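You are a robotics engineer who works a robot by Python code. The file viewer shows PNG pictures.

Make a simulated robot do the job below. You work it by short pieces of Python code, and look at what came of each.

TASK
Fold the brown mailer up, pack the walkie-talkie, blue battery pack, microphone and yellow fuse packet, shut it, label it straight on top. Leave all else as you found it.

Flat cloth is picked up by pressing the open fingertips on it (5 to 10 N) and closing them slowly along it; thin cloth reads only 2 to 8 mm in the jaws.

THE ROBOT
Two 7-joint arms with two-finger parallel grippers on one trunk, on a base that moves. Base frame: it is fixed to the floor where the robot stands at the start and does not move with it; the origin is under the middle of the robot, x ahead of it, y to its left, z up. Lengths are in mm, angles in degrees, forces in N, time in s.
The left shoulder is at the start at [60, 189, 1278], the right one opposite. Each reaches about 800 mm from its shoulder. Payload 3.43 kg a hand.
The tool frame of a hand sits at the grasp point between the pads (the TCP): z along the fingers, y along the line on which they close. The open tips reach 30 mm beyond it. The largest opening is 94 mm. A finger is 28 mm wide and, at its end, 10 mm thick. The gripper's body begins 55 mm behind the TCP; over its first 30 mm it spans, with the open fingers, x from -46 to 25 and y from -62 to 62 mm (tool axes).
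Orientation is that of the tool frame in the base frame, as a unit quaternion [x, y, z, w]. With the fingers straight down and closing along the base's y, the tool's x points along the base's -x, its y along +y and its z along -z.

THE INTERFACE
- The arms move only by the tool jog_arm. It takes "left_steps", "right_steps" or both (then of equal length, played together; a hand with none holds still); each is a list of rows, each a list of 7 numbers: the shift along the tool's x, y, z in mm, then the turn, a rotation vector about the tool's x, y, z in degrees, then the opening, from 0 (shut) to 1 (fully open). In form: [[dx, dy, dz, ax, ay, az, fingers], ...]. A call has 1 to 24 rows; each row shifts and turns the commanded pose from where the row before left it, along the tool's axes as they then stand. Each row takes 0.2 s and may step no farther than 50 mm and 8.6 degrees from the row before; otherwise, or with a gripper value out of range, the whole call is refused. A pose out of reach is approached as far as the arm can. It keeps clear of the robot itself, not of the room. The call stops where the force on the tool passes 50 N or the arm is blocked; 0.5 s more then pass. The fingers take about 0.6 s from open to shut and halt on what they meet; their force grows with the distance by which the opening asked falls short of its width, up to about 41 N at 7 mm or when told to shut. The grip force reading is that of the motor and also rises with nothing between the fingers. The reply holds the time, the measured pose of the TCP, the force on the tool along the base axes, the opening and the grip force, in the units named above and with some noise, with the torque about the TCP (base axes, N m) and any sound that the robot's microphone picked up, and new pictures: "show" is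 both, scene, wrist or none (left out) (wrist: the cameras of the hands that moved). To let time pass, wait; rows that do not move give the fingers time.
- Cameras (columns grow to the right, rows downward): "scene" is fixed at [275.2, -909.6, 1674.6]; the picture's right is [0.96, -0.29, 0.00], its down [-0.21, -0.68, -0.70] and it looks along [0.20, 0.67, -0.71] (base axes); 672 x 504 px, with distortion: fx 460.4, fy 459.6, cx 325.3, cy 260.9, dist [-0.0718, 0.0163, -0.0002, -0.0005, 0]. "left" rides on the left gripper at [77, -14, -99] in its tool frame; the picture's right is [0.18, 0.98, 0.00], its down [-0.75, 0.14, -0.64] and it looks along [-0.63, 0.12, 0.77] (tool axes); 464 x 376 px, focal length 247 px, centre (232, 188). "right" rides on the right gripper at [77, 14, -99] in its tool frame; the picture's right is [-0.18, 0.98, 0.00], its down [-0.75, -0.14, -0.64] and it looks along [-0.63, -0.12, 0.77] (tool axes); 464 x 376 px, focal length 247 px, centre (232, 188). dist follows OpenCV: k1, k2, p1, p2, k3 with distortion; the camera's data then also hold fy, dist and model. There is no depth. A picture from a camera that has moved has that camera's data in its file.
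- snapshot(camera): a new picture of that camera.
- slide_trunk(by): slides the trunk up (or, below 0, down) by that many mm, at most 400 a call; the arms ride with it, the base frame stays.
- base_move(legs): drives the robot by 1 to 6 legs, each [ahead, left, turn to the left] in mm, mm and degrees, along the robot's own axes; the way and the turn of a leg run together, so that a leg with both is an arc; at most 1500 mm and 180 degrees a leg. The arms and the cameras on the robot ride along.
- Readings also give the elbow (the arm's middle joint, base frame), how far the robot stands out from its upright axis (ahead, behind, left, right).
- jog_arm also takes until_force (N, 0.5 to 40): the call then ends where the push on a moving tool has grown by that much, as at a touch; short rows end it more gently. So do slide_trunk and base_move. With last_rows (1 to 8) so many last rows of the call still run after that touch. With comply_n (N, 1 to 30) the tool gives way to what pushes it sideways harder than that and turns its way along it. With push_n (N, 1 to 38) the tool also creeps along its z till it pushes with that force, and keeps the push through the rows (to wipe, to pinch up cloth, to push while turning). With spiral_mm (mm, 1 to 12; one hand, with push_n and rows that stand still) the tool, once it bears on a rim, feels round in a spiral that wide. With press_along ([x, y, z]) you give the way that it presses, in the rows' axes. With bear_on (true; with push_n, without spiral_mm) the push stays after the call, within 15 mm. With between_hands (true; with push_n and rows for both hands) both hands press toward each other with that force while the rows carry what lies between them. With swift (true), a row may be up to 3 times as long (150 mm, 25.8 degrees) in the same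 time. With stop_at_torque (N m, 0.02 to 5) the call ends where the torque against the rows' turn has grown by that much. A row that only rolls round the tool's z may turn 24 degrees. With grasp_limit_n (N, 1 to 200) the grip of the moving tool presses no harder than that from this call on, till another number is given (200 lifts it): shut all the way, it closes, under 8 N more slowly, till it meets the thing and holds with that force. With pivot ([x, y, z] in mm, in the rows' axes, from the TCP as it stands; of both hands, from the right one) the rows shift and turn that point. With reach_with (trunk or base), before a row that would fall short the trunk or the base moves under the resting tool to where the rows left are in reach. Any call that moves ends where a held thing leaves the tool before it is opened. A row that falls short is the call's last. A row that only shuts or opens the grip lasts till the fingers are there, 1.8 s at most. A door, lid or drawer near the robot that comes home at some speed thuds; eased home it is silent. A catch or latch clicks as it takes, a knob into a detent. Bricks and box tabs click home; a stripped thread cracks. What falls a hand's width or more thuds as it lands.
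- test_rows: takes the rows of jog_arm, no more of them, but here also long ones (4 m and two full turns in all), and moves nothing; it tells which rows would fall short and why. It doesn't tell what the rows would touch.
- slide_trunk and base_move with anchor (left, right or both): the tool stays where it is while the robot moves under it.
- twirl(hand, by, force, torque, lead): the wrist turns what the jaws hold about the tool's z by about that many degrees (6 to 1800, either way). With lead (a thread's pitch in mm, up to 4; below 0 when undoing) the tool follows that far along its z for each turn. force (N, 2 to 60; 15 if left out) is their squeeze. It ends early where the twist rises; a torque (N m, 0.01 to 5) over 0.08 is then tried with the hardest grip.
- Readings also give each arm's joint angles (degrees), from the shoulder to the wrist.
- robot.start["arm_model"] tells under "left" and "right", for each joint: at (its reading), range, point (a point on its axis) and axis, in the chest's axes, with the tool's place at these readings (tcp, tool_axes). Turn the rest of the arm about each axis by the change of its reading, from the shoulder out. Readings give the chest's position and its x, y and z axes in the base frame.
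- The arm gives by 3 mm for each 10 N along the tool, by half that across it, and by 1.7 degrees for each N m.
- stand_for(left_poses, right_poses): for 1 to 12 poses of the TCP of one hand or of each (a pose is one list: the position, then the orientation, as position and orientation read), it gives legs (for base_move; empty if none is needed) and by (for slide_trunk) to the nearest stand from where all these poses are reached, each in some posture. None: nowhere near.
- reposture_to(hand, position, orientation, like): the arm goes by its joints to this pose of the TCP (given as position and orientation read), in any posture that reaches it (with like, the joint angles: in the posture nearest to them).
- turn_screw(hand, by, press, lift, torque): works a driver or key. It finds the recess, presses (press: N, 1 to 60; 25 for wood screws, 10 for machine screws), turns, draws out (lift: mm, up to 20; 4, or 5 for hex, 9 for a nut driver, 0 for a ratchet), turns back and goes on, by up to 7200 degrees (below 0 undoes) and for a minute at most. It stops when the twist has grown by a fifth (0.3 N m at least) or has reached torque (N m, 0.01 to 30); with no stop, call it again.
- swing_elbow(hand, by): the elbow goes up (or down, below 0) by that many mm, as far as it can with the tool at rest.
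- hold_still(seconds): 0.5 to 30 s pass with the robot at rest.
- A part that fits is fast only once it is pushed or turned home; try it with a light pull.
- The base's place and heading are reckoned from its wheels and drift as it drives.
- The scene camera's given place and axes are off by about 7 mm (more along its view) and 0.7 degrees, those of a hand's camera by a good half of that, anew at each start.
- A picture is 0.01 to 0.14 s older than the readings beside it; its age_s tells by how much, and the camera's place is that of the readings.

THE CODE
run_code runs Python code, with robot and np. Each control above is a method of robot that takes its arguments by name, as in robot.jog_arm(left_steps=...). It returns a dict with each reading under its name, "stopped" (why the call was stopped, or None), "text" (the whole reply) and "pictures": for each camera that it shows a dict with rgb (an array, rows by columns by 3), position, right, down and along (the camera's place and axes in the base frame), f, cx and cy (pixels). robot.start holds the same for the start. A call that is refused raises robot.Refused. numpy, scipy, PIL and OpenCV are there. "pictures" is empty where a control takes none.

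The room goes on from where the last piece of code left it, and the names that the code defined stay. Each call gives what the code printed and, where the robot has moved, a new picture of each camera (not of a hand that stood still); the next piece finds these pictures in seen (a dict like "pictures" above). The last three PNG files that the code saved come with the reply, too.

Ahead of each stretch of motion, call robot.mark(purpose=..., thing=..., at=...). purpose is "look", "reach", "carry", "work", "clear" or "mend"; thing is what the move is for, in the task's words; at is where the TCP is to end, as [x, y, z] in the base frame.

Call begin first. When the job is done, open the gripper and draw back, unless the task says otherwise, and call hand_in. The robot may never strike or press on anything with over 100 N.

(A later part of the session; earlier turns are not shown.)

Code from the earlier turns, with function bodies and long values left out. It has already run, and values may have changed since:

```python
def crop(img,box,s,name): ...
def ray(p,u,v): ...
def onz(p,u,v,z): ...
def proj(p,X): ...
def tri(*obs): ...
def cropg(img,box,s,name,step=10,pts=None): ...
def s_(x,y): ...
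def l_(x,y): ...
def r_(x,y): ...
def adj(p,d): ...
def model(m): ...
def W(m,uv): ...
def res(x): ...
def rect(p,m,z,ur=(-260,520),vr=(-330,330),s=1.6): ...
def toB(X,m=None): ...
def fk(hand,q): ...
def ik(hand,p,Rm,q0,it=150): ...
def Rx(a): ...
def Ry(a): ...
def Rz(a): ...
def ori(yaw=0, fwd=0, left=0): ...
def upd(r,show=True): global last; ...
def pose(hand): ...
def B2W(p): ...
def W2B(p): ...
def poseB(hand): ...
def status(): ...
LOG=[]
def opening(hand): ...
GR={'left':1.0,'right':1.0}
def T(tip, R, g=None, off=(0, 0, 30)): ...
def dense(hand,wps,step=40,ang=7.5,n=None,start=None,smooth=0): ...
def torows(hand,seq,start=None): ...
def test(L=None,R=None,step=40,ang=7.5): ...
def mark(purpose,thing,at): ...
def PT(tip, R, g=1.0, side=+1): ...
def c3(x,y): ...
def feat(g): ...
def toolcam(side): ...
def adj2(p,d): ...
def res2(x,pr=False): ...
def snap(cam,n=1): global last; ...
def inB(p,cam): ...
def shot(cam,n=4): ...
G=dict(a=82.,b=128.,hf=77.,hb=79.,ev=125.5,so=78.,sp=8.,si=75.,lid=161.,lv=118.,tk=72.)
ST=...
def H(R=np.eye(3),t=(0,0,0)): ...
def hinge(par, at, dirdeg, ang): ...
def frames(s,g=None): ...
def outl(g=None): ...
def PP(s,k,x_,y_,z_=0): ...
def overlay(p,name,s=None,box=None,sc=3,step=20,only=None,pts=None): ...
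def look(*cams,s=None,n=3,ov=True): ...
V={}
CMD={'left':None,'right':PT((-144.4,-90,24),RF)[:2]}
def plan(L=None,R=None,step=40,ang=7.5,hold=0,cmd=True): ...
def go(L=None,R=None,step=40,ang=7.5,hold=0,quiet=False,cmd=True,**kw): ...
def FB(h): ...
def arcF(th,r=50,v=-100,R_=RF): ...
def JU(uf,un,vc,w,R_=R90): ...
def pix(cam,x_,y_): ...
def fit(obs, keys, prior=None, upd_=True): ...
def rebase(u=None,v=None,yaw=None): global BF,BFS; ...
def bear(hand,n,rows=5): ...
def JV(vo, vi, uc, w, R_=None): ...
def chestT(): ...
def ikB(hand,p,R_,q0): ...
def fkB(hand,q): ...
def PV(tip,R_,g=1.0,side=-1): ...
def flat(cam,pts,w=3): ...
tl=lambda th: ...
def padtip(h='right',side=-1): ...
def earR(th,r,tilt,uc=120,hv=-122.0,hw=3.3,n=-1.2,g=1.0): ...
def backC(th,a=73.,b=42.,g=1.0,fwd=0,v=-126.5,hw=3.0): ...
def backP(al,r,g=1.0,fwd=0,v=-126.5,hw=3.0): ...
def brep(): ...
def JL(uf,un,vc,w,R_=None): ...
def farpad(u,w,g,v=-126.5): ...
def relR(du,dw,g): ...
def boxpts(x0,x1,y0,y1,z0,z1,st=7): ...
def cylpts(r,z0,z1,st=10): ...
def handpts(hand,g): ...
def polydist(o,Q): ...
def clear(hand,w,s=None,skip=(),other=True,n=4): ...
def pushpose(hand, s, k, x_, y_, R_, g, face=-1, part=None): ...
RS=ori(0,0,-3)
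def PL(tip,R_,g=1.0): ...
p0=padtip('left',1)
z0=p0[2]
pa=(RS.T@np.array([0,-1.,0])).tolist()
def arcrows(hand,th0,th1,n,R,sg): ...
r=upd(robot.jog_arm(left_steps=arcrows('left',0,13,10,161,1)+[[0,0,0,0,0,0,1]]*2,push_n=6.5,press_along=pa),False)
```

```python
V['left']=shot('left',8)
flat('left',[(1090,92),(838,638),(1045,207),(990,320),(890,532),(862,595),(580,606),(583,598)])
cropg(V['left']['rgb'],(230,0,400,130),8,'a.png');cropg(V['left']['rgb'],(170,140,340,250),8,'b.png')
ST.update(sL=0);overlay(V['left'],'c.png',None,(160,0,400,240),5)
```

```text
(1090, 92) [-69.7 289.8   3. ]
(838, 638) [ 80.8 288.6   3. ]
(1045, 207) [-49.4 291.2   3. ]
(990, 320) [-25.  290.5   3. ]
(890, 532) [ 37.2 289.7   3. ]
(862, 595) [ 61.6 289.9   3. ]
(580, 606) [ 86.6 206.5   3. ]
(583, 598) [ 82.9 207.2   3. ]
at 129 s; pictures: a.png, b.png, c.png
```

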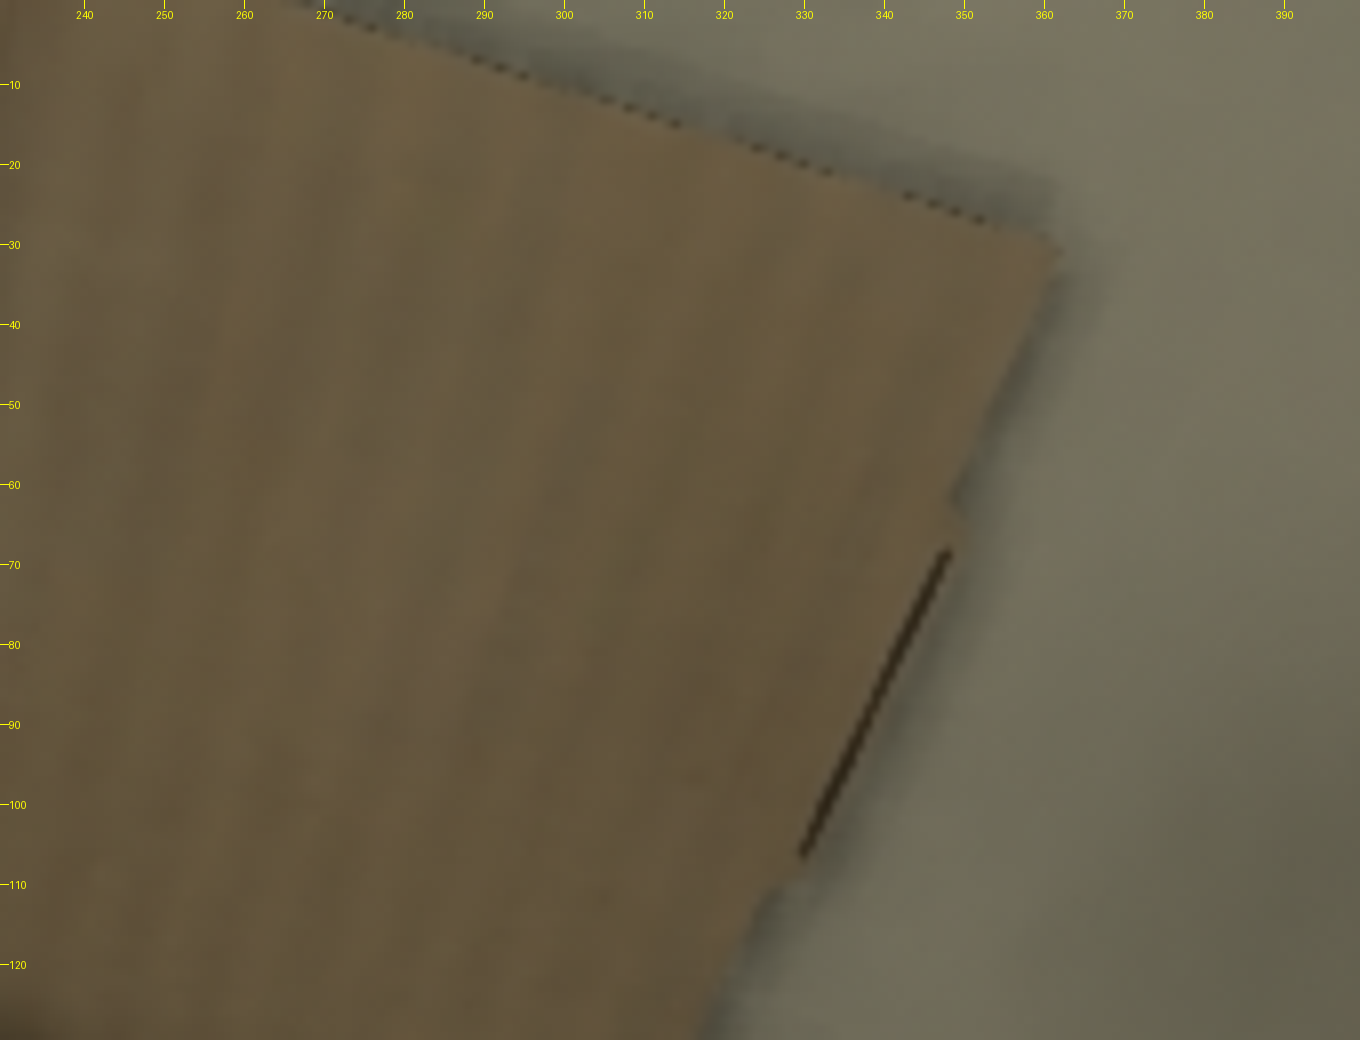

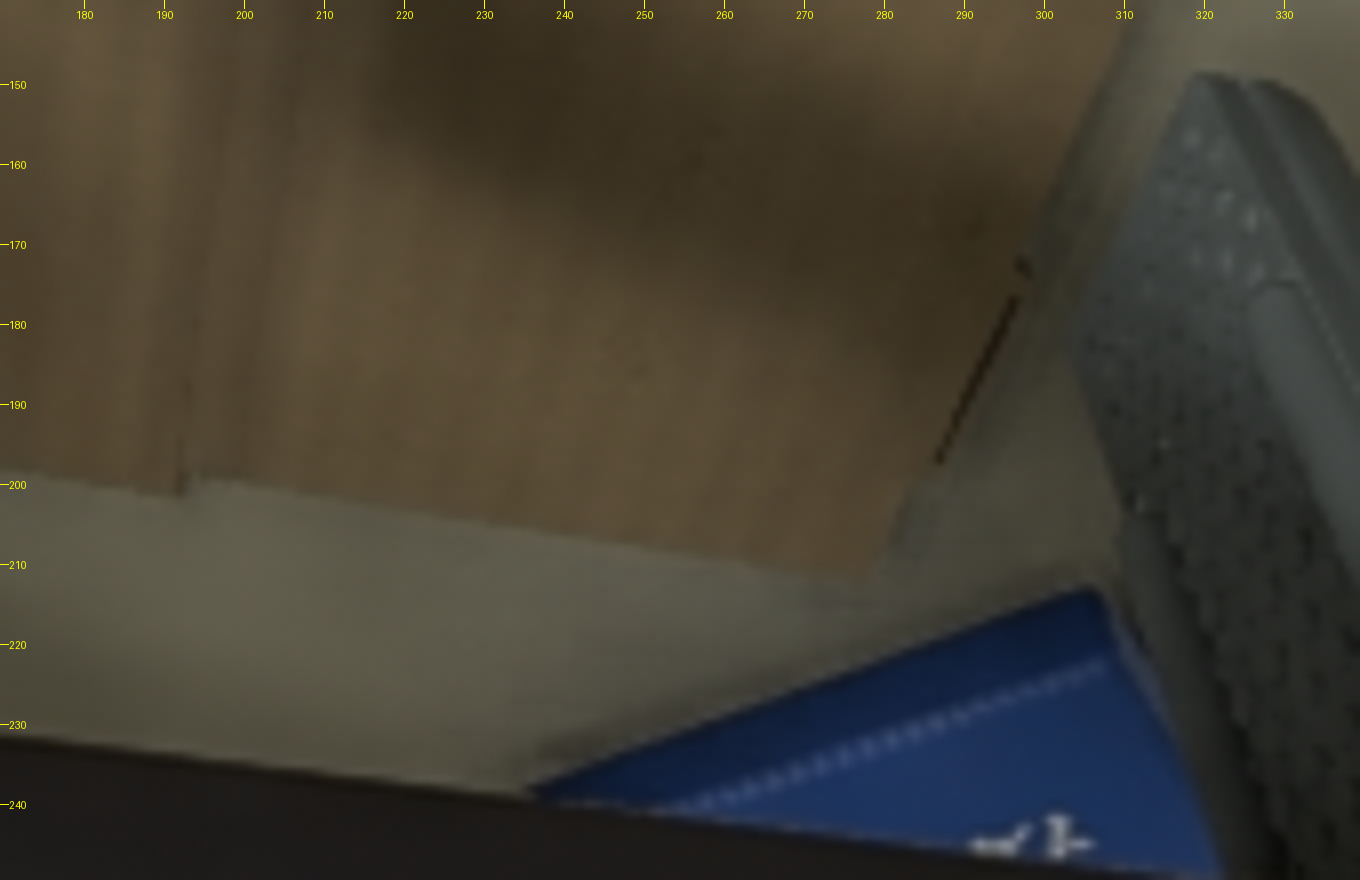

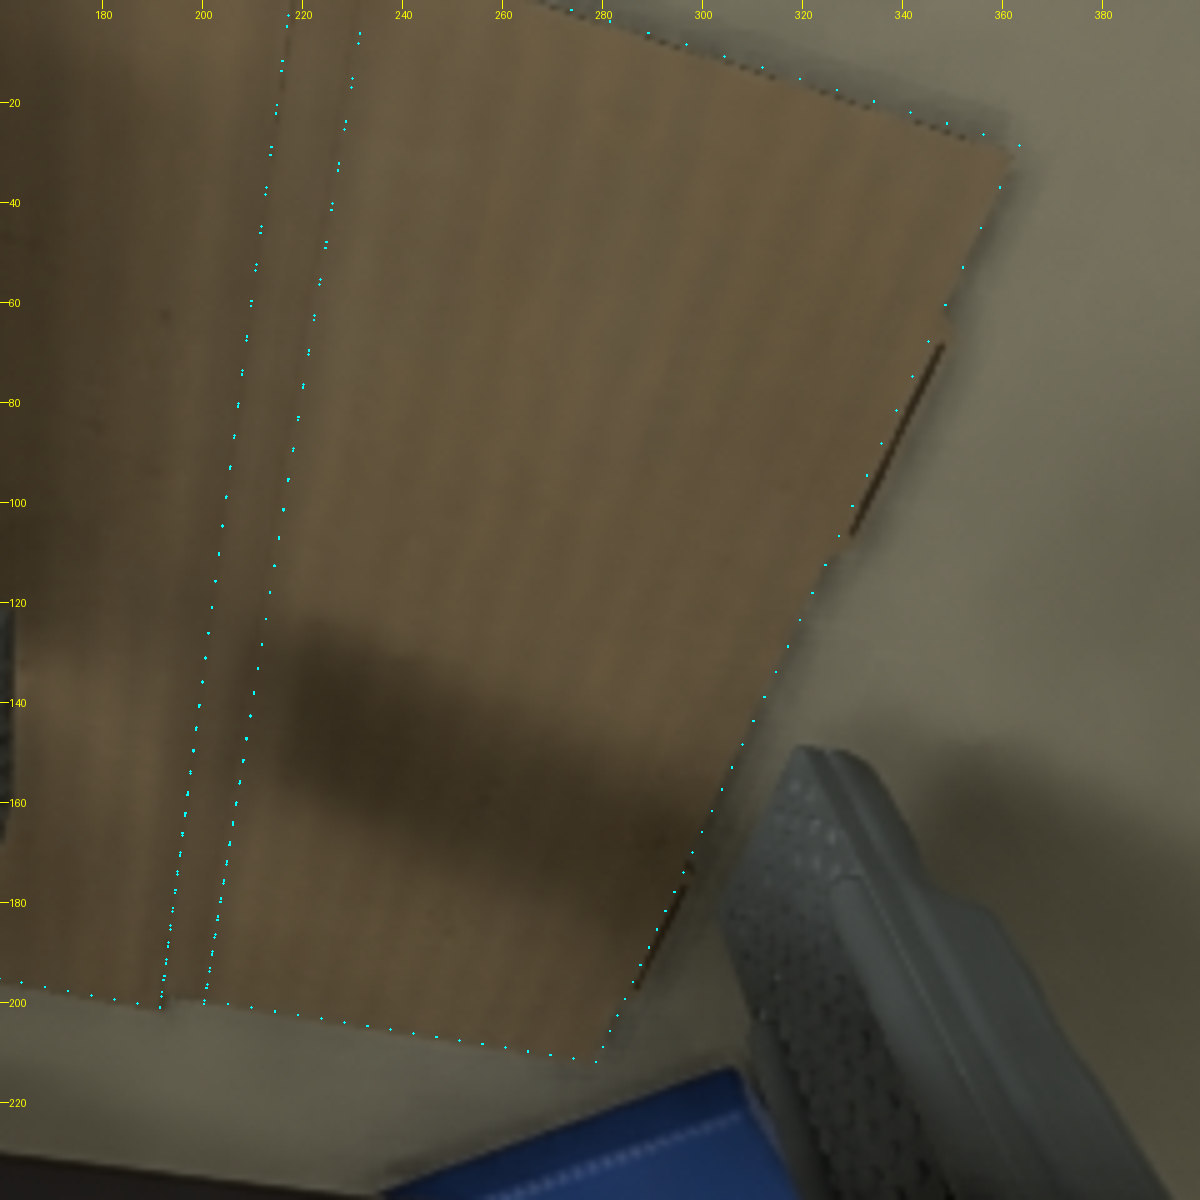

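```python
mark('mend','brown mailer left side wall',PL((4,295,1),RS)[0])
go([PL((4,295,22),RS),PL((4,295,5),RS)],None,step=20,cmd=False,quiet=True); print(padtip('left',1))
go([PL((4,295,-5),RS)],None,step=3,until_force=3,cmd=False,quiet=True); p0=padtip('left',1); print(p0)
z0=p0[2]
mark('work','brown mailer left side wall',PL((4,128,140),RS)[0])
go([PL((4,290,z0-.6),RS),PL((4,286.5,z0-.6),RS)],None,step=3.5,hold=2,cmd=False,quiet=True); print(padtip('left',1),FB('left'),FB('right'))
```

```text
[  2.1 293.7   3.7]
t 130.4 stopped stopped in row 3 (left hand): the force on the tool changed by as much as was asked; the commanded pose now lies on the row's line, as far along as the tool got
left tcp [  4.6 248.6  33.8] tip [  4.6 247.    3.8] z [-0.0, -0.05, -1.0] y [0.0, 1.0, -0.05] F [ 0.6  0.1 -0.5] w 93.8 gf 0.0 q [15, 54, 36, 77, 12, 13, -20]
right tcp [   1.2 -126.8   96.5] tip [   0.8 -126.9   66.5] z [-0.01, -0.01, -1.0] y [-1.0, -0.01, 0.01] F [-4.1 -1.3 34.2] w 12.7 gf 0.1 q [-12, 52, 26, 80, 0, 23, -84]
  > left joints allow a turn about the tool's z of: [150.0, -200.0]
  > stops so far: 1, the hardest at 62 N
  > stopped in row 3 (left hand): the force on the tool changed by as much as was asked; the commanded pose now lies on the row's line, as far along as the tool got
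[  4.6 293.9   1.4]
[  4.  290.3   2.1] [-2.   8.  -1.4] [-3.4 -2.6 34. ]
at 131 s; pictures: scene, left
```

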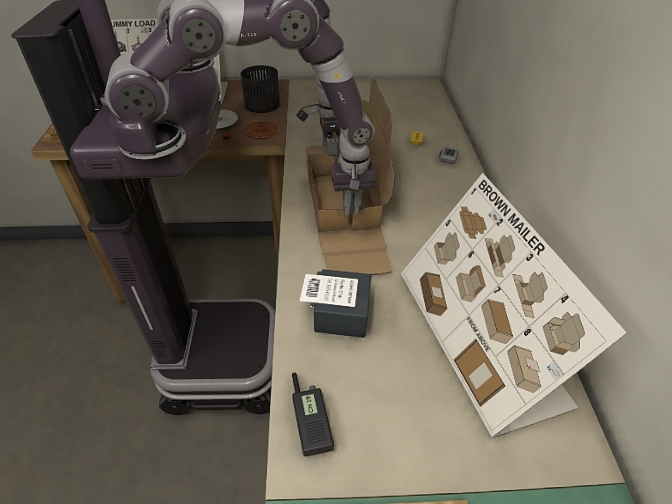

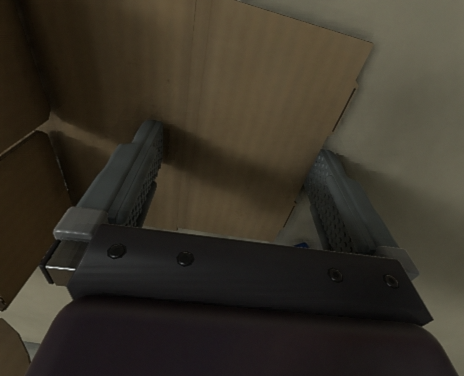

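```python
print(ST,G)
status()
look('scene','left','right')
```

```text
{'u': 2.5, 'v': 0.0, 'w': 0, 'yaw': -0.5, 'f': 90, 'b': 90, 'eFR': 90, 'eFL': 88, 'eBR': 88, 'eBL': 92, 'sR': 0.0, 'sL': 0, 'pR': 0.0, 'pL': 0.0, 'iR': 0.0, 'iL': 0.0, 'lid': -1.5, 'dR': 0.0, 'dL': 0.0, 'tk': 0.0} {'a': 82.0, 'b': 128.0, 'hf': 77.0, 'hb': 79.0, 'ev': 125.5, 'so': 78.0, 'sp': 8.0, 'si': 75.0, 'lid': 161.0, 'lv': 118.0, 'tk': 72.0}
t 131.4 stopped None
left tcp [  4.  244.8  34.2] tip [  4.  243.4   4.2] z [-0.0, -0.05, -1.0] y [-0.0, 1.0, -0.05] F [-2.   8.  -1.4] w 94.0 gf 1.2 q [14, 54, 36, 78, 11, 13, -18]
right tcp [   1.2 -126.3   96.5] tip [   0.9 -126.5   66.5] z [-0.01, -0.01, -1.0] y [-1.0, -0.01, 0.01] F [-3.4 -2.6 34. ] w 12.7 gf 0.1 q [-12, 52, 26, 80, 0, 23, -84]
  > left joints allow a turn about the tool's z of: [150.0, -200.0]
  > stops so far: 1, the hardest at 62 N
at 131 s; pictures: a.png, b.png, c.png
```

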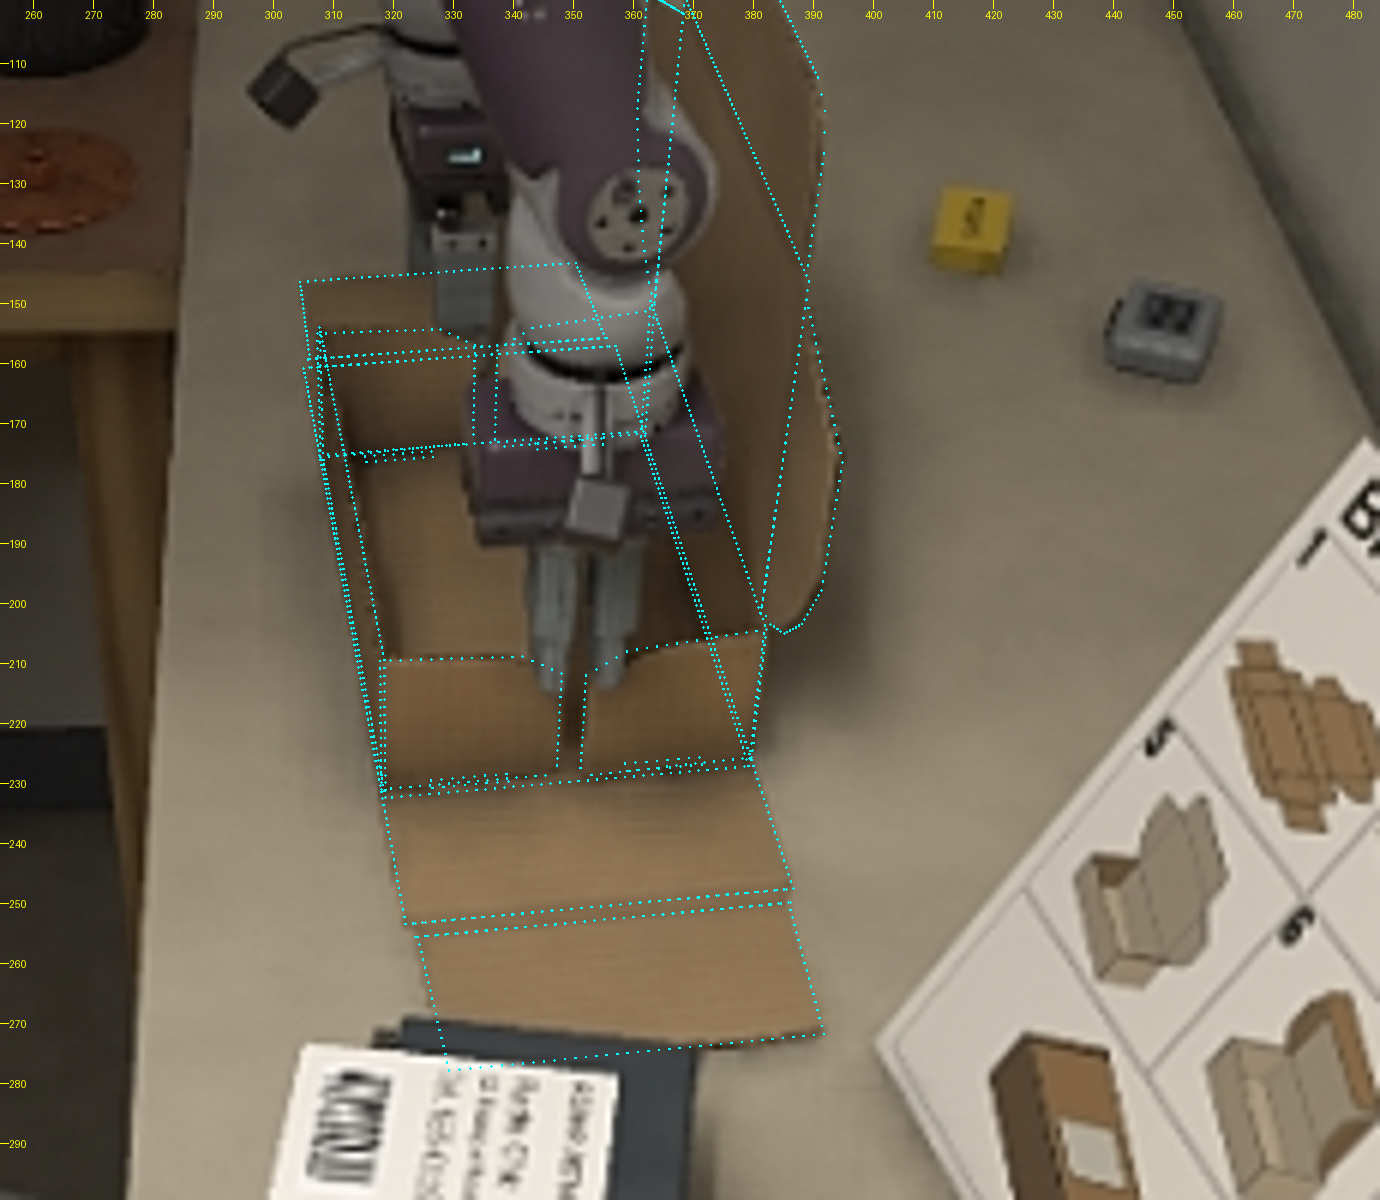

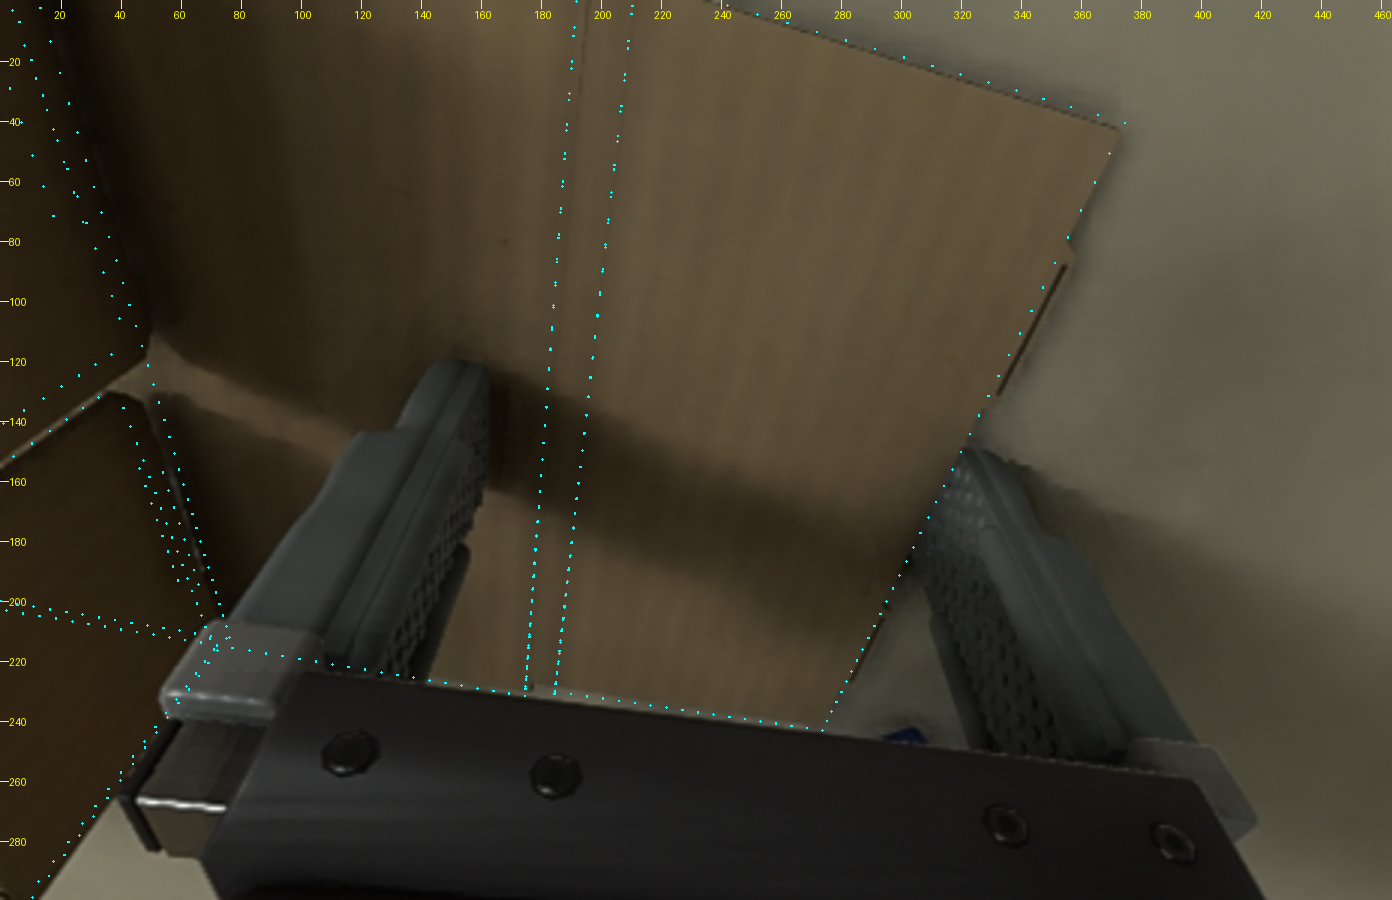

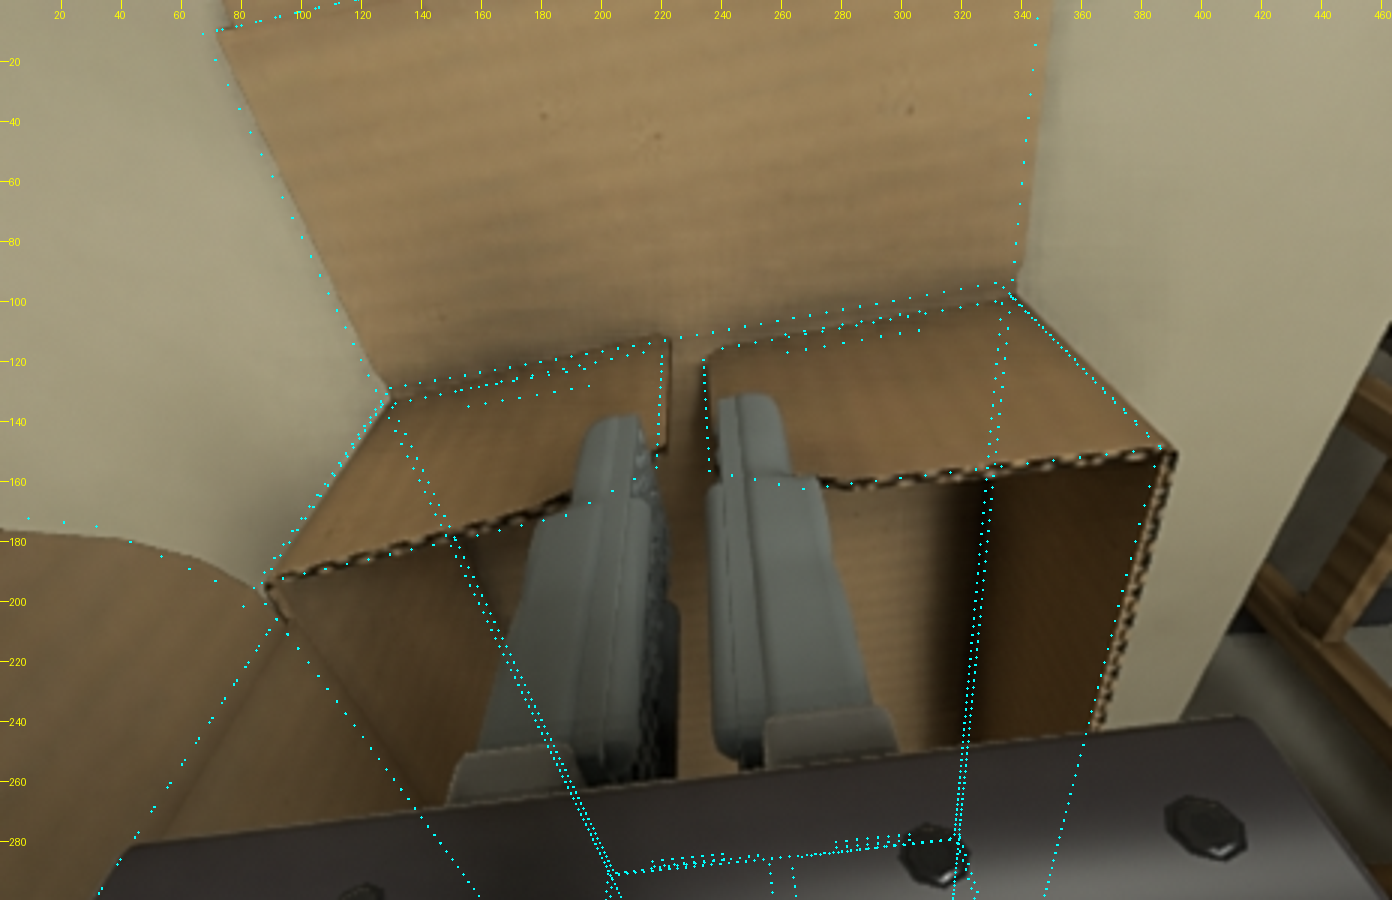

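```python
def arcL(th,rc=71.7,rz=77,z=0.4,vp=212.5):
    t=np.radians(th); return np.array([4,vp+rc*np.cos(t),z+rz*np.sin(t)])
mark('work','left side wall of the brown mailer',PL(arcL(55),RS)[0])
wps=[PL(arcL(0),RS)+(1.5,)]+[PL(arcL(t),RS)+(3,) for t in (2,5,9,14)]
r=go(L=wps,step=3)
print(padtip('left',1))
look('left','scene')
```

```text
left miss [-1.3  4.9  1.2] [ 0.9 -0.1 -0.1]
t 133.5 stopped None
left tcp [  2.7 241.6  52.6] tip [  2.7 240.5  22.6] z [0.0, -0.04, -1.0] y [0.0, 1.0, -0.04] F [-1.8 13.3  1.4] w 94.0 gf 0.8 q [13, 51, 36, 81, 9, 13, -15]
right tcp [   1.8 -125.5   96.6] tip [   1.4 -125.7   66.6] z [-0.01, -0.01, -1.0] y [-1.0, -0.01, 0.01] F [-3.3 -1.  34.5] w 12.8 gf 0.2 q [-12, 52, 26, 80, 0, 23, -84]
  > left joints allow a turn about the tool's z of: [150.0, -200.0]
  > stops so far: 1, the hardest at 62 N
[  2.8 287.5  20.9]
at 133 s; pictures: scene, left, a.png, b.png
```

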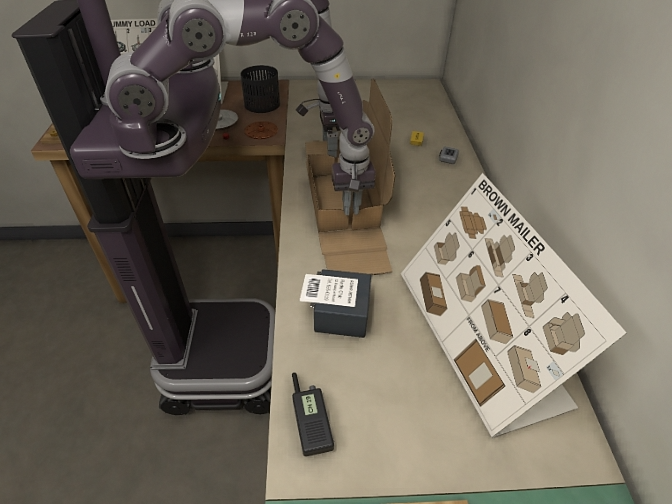

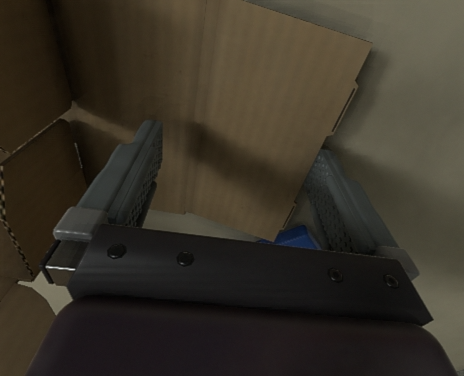

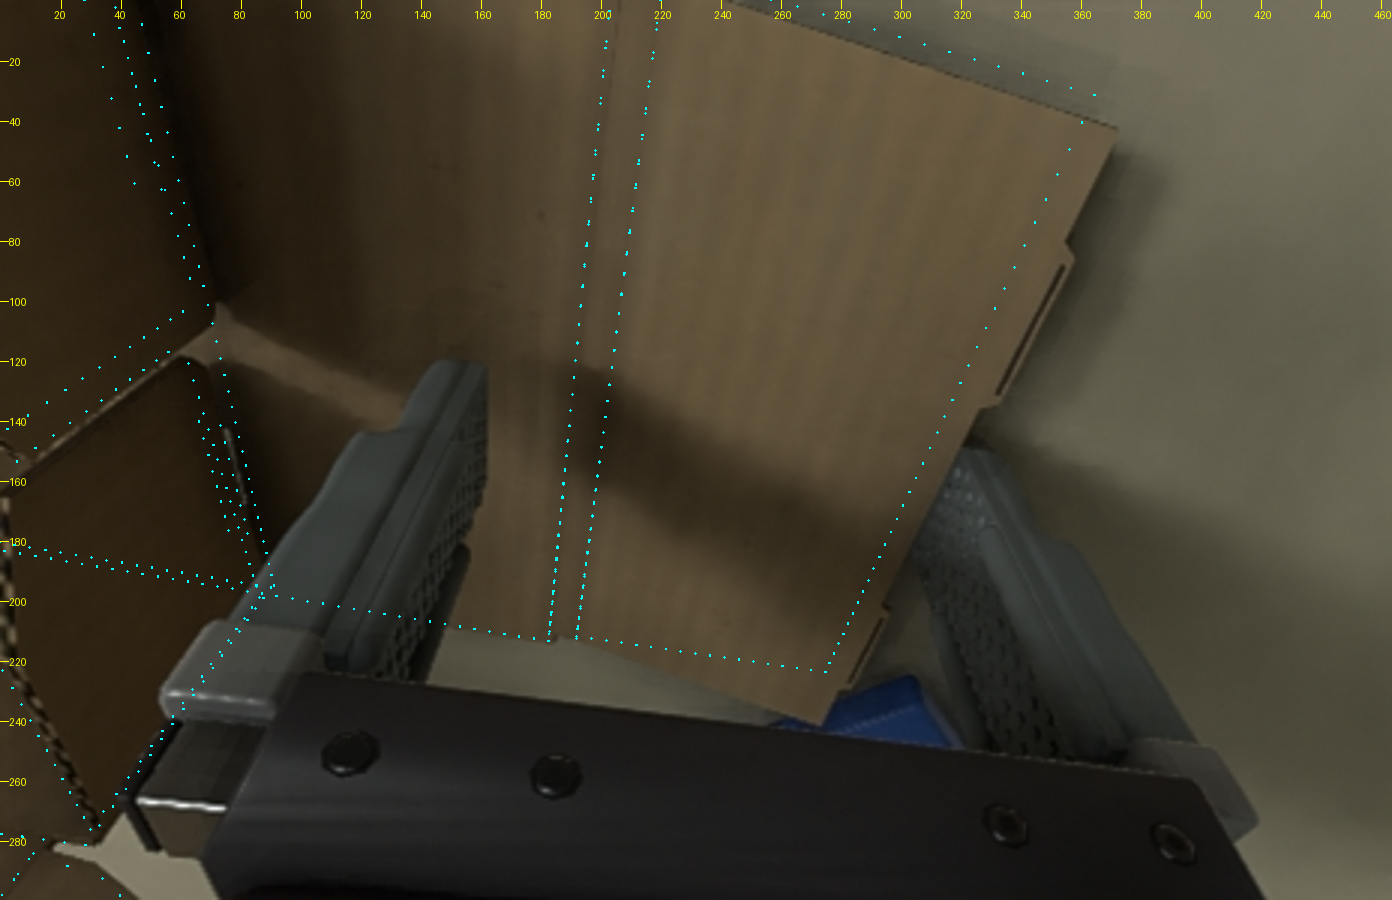

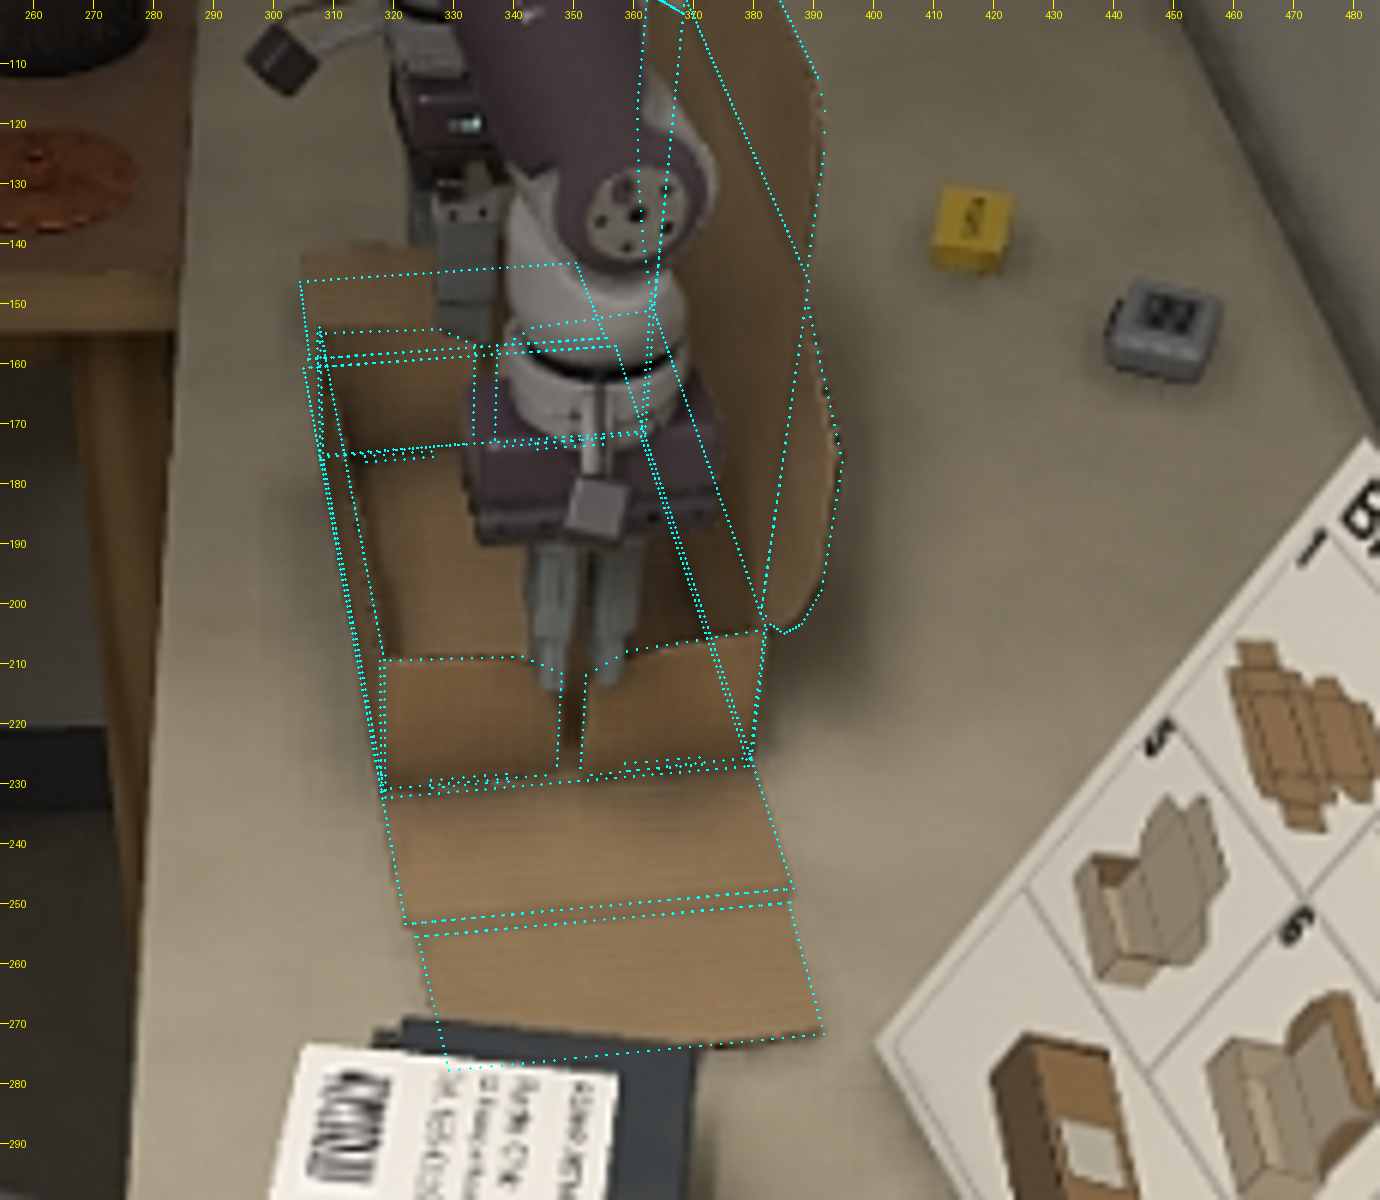

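```python
def a2(th,d,vp=208,r=81,z=0.4,u=4):
    t=np.radians(th); return np.array([u,vp+(r-d)*np.cos(t),z+(r-d)*np.sin(t)])
R0_=ori()
mark('work','left side wall of the brown mailer',(4,207.5,57))
wps=[PL(a2(t,d),RS)+(6,) for t,d in ((18,4.4),(24,4),(32,3.5),(42,3.5),(52,3.5),(60,4))]+[PL((4,237,68),RS)+(6,)]
r=go(L=wps,step=6)
print(padtip('left',1))
look('left','scene')
```

```text
left miss [ 0.3  1.  -0.6] [ 0.   0.1 -0. ]
t 136.2 stopped None
left tcp [  4.3 192.6  99.8] tip [  4.3 191.1  69.8] z [-0.0, -0.05, -1.0] y [0.0, 1.0, -0.05] F [-0.2 -0.2  0.5] w 93.7 gf 0.1 q [6, 42, 35, 87, 10, 16, -10]
right tcp [   1.6 -126.6   96. ] tip [   1.3 -126.8   66. ] z [-0.01, -0.01, -1.0] y [-1.0, -0.01, 0.01] F [-2.7 -0.9 34.7] w 12.8 gf 0.0 q [-12, 52, 26, 80, 0, 23, -84]
  > left joints allow a turn about the tool's z of: [160.0, -180.0]
  > stops so far: 1, the hardest at 62 N
[  4.3 237.8  67.4]
at 136 s; pictures: scene, left, a.png, b.png
```

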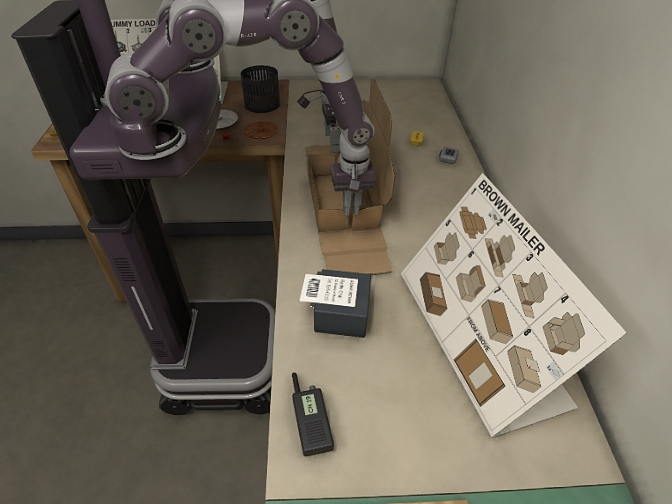

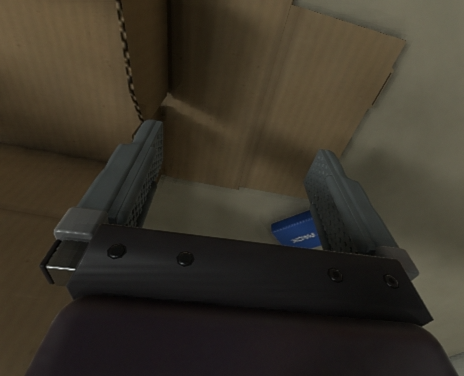

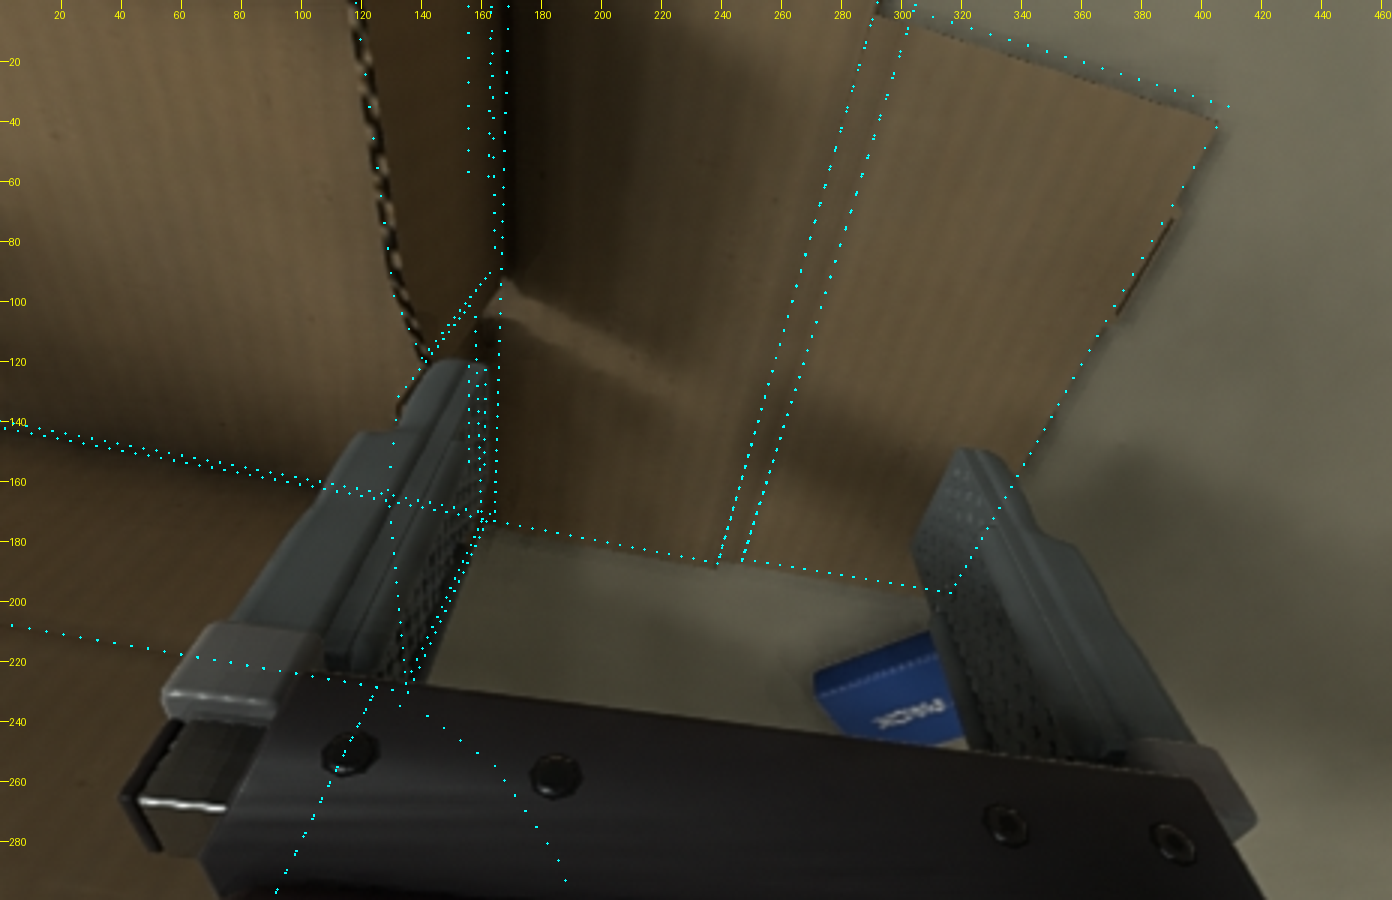

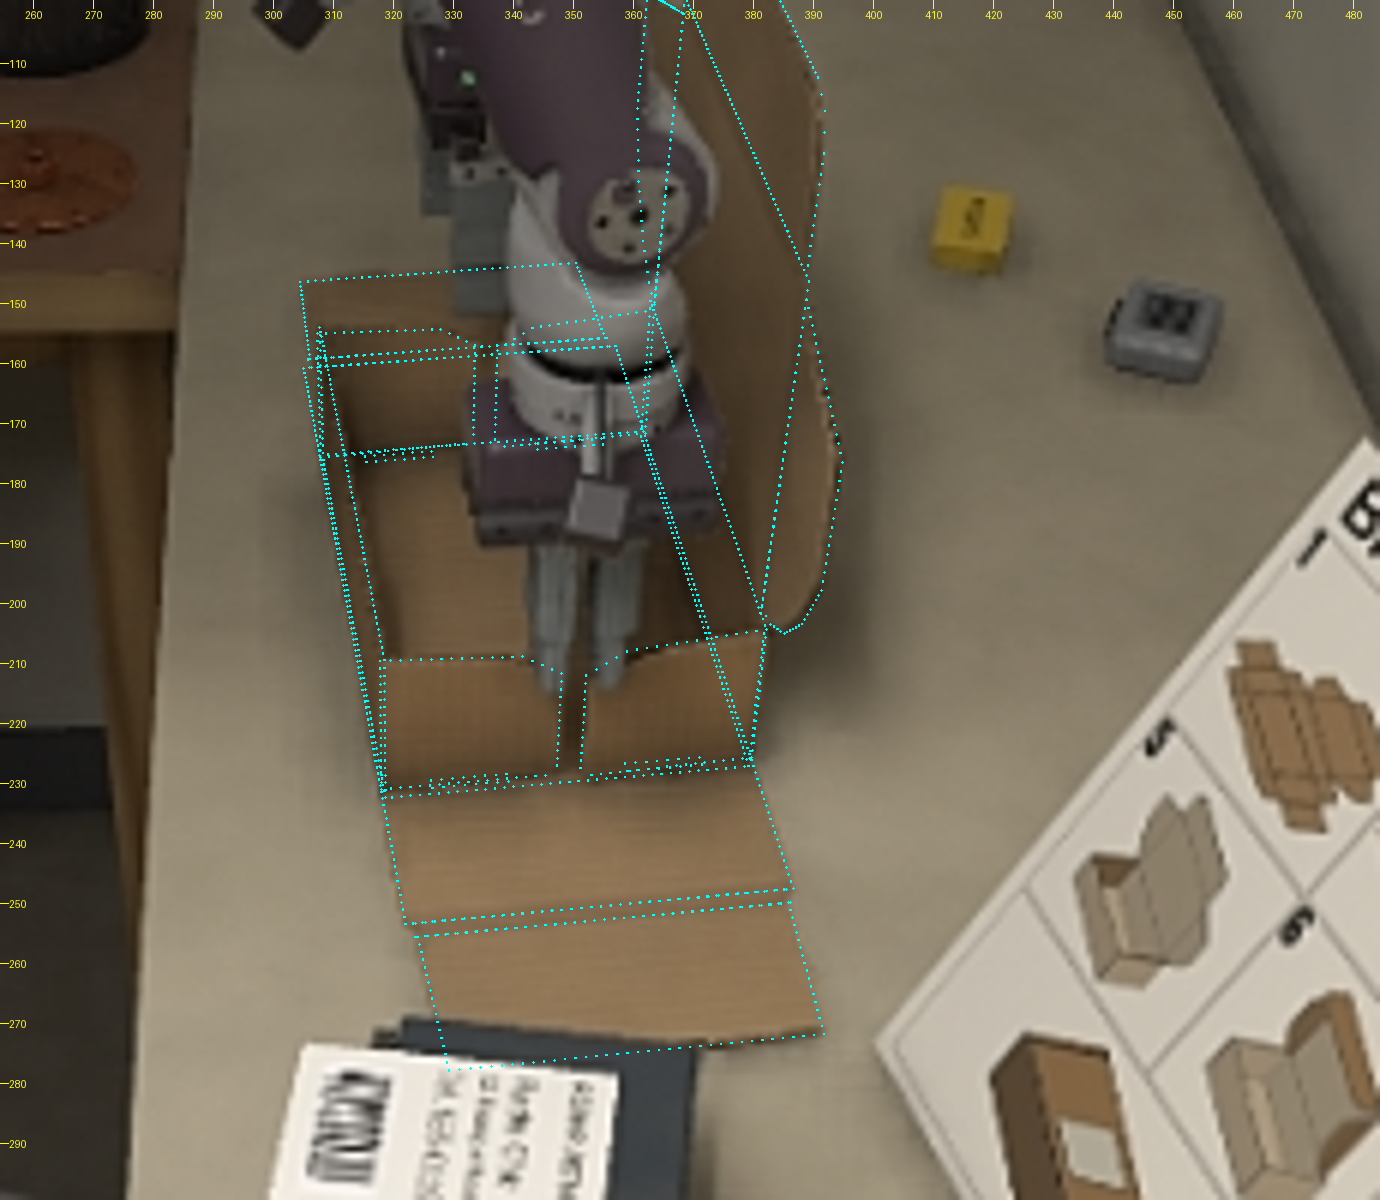

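```python
p=V['left']
cropg(p['rgb'],(270,0,430,130),8,'a.png',10)
cropg(V['scene']['rgb'],(295,130,345,170),20,'b.png',5)
for ang in (0,2,4,6,8):
    s=dict(ST,pL=ang/2,iL=ang/2)
    print(ang,[np.round(proj(p,PP(s,'iL',*q))[0],1).tolist() for q in ((75,75.5,1.5),(75,-75.5,1.5),(0,78,1.5),(0,-78,1.5))],np.round(proj(V['scene'],PP(s,'iL',75,75.5,1.5))[0],1),np.round(proj(V['scene'],PP(s,'iL',75,-75.5,1.5))[0],1))
for q in LOG[-6:]:
    print(q['cam'],q['position'])
```

```text
0 [[409.1, 35.1], [316.4, 197.2], [304.0, 3.1], [247.0, 185.8]] [304.5 146.5] [350.5 143.3]
2 [[411.0, 35.7], [316.9, 198.9], [303.9, 3.1], [247.0, 185.9]] [304.5 145.8] [350.5 142.6]
4 [[412.8, 36.4], [317.2, 200.6], [303.9, 3.1], [246.9, 186.0]] [304.5 145. ] [350.6 141.9]
6 [[414.6, 37.0], [317.5, 202.4], [303.8, 3.1], [246.9, 186.1]] [304.5 144.4] [350.6 141.2]
8 [[416.2, 37.6], [317.7, 204.1], [303.8, 3.1], [246.8, 186.1]] [304.5 143.7] [350.7 140.6]
left [-79.6 228.8 134.3]
right [ -13.  -200.7  185. ]
left [-79.  225.5 154. ]
scene [ -190.8 -1006.1   809.5]
left [-77.3 178.  202.7]
scene [ -190.8 -1006.1   809.5]
at 136 s; pictures: a.png, b.png
```

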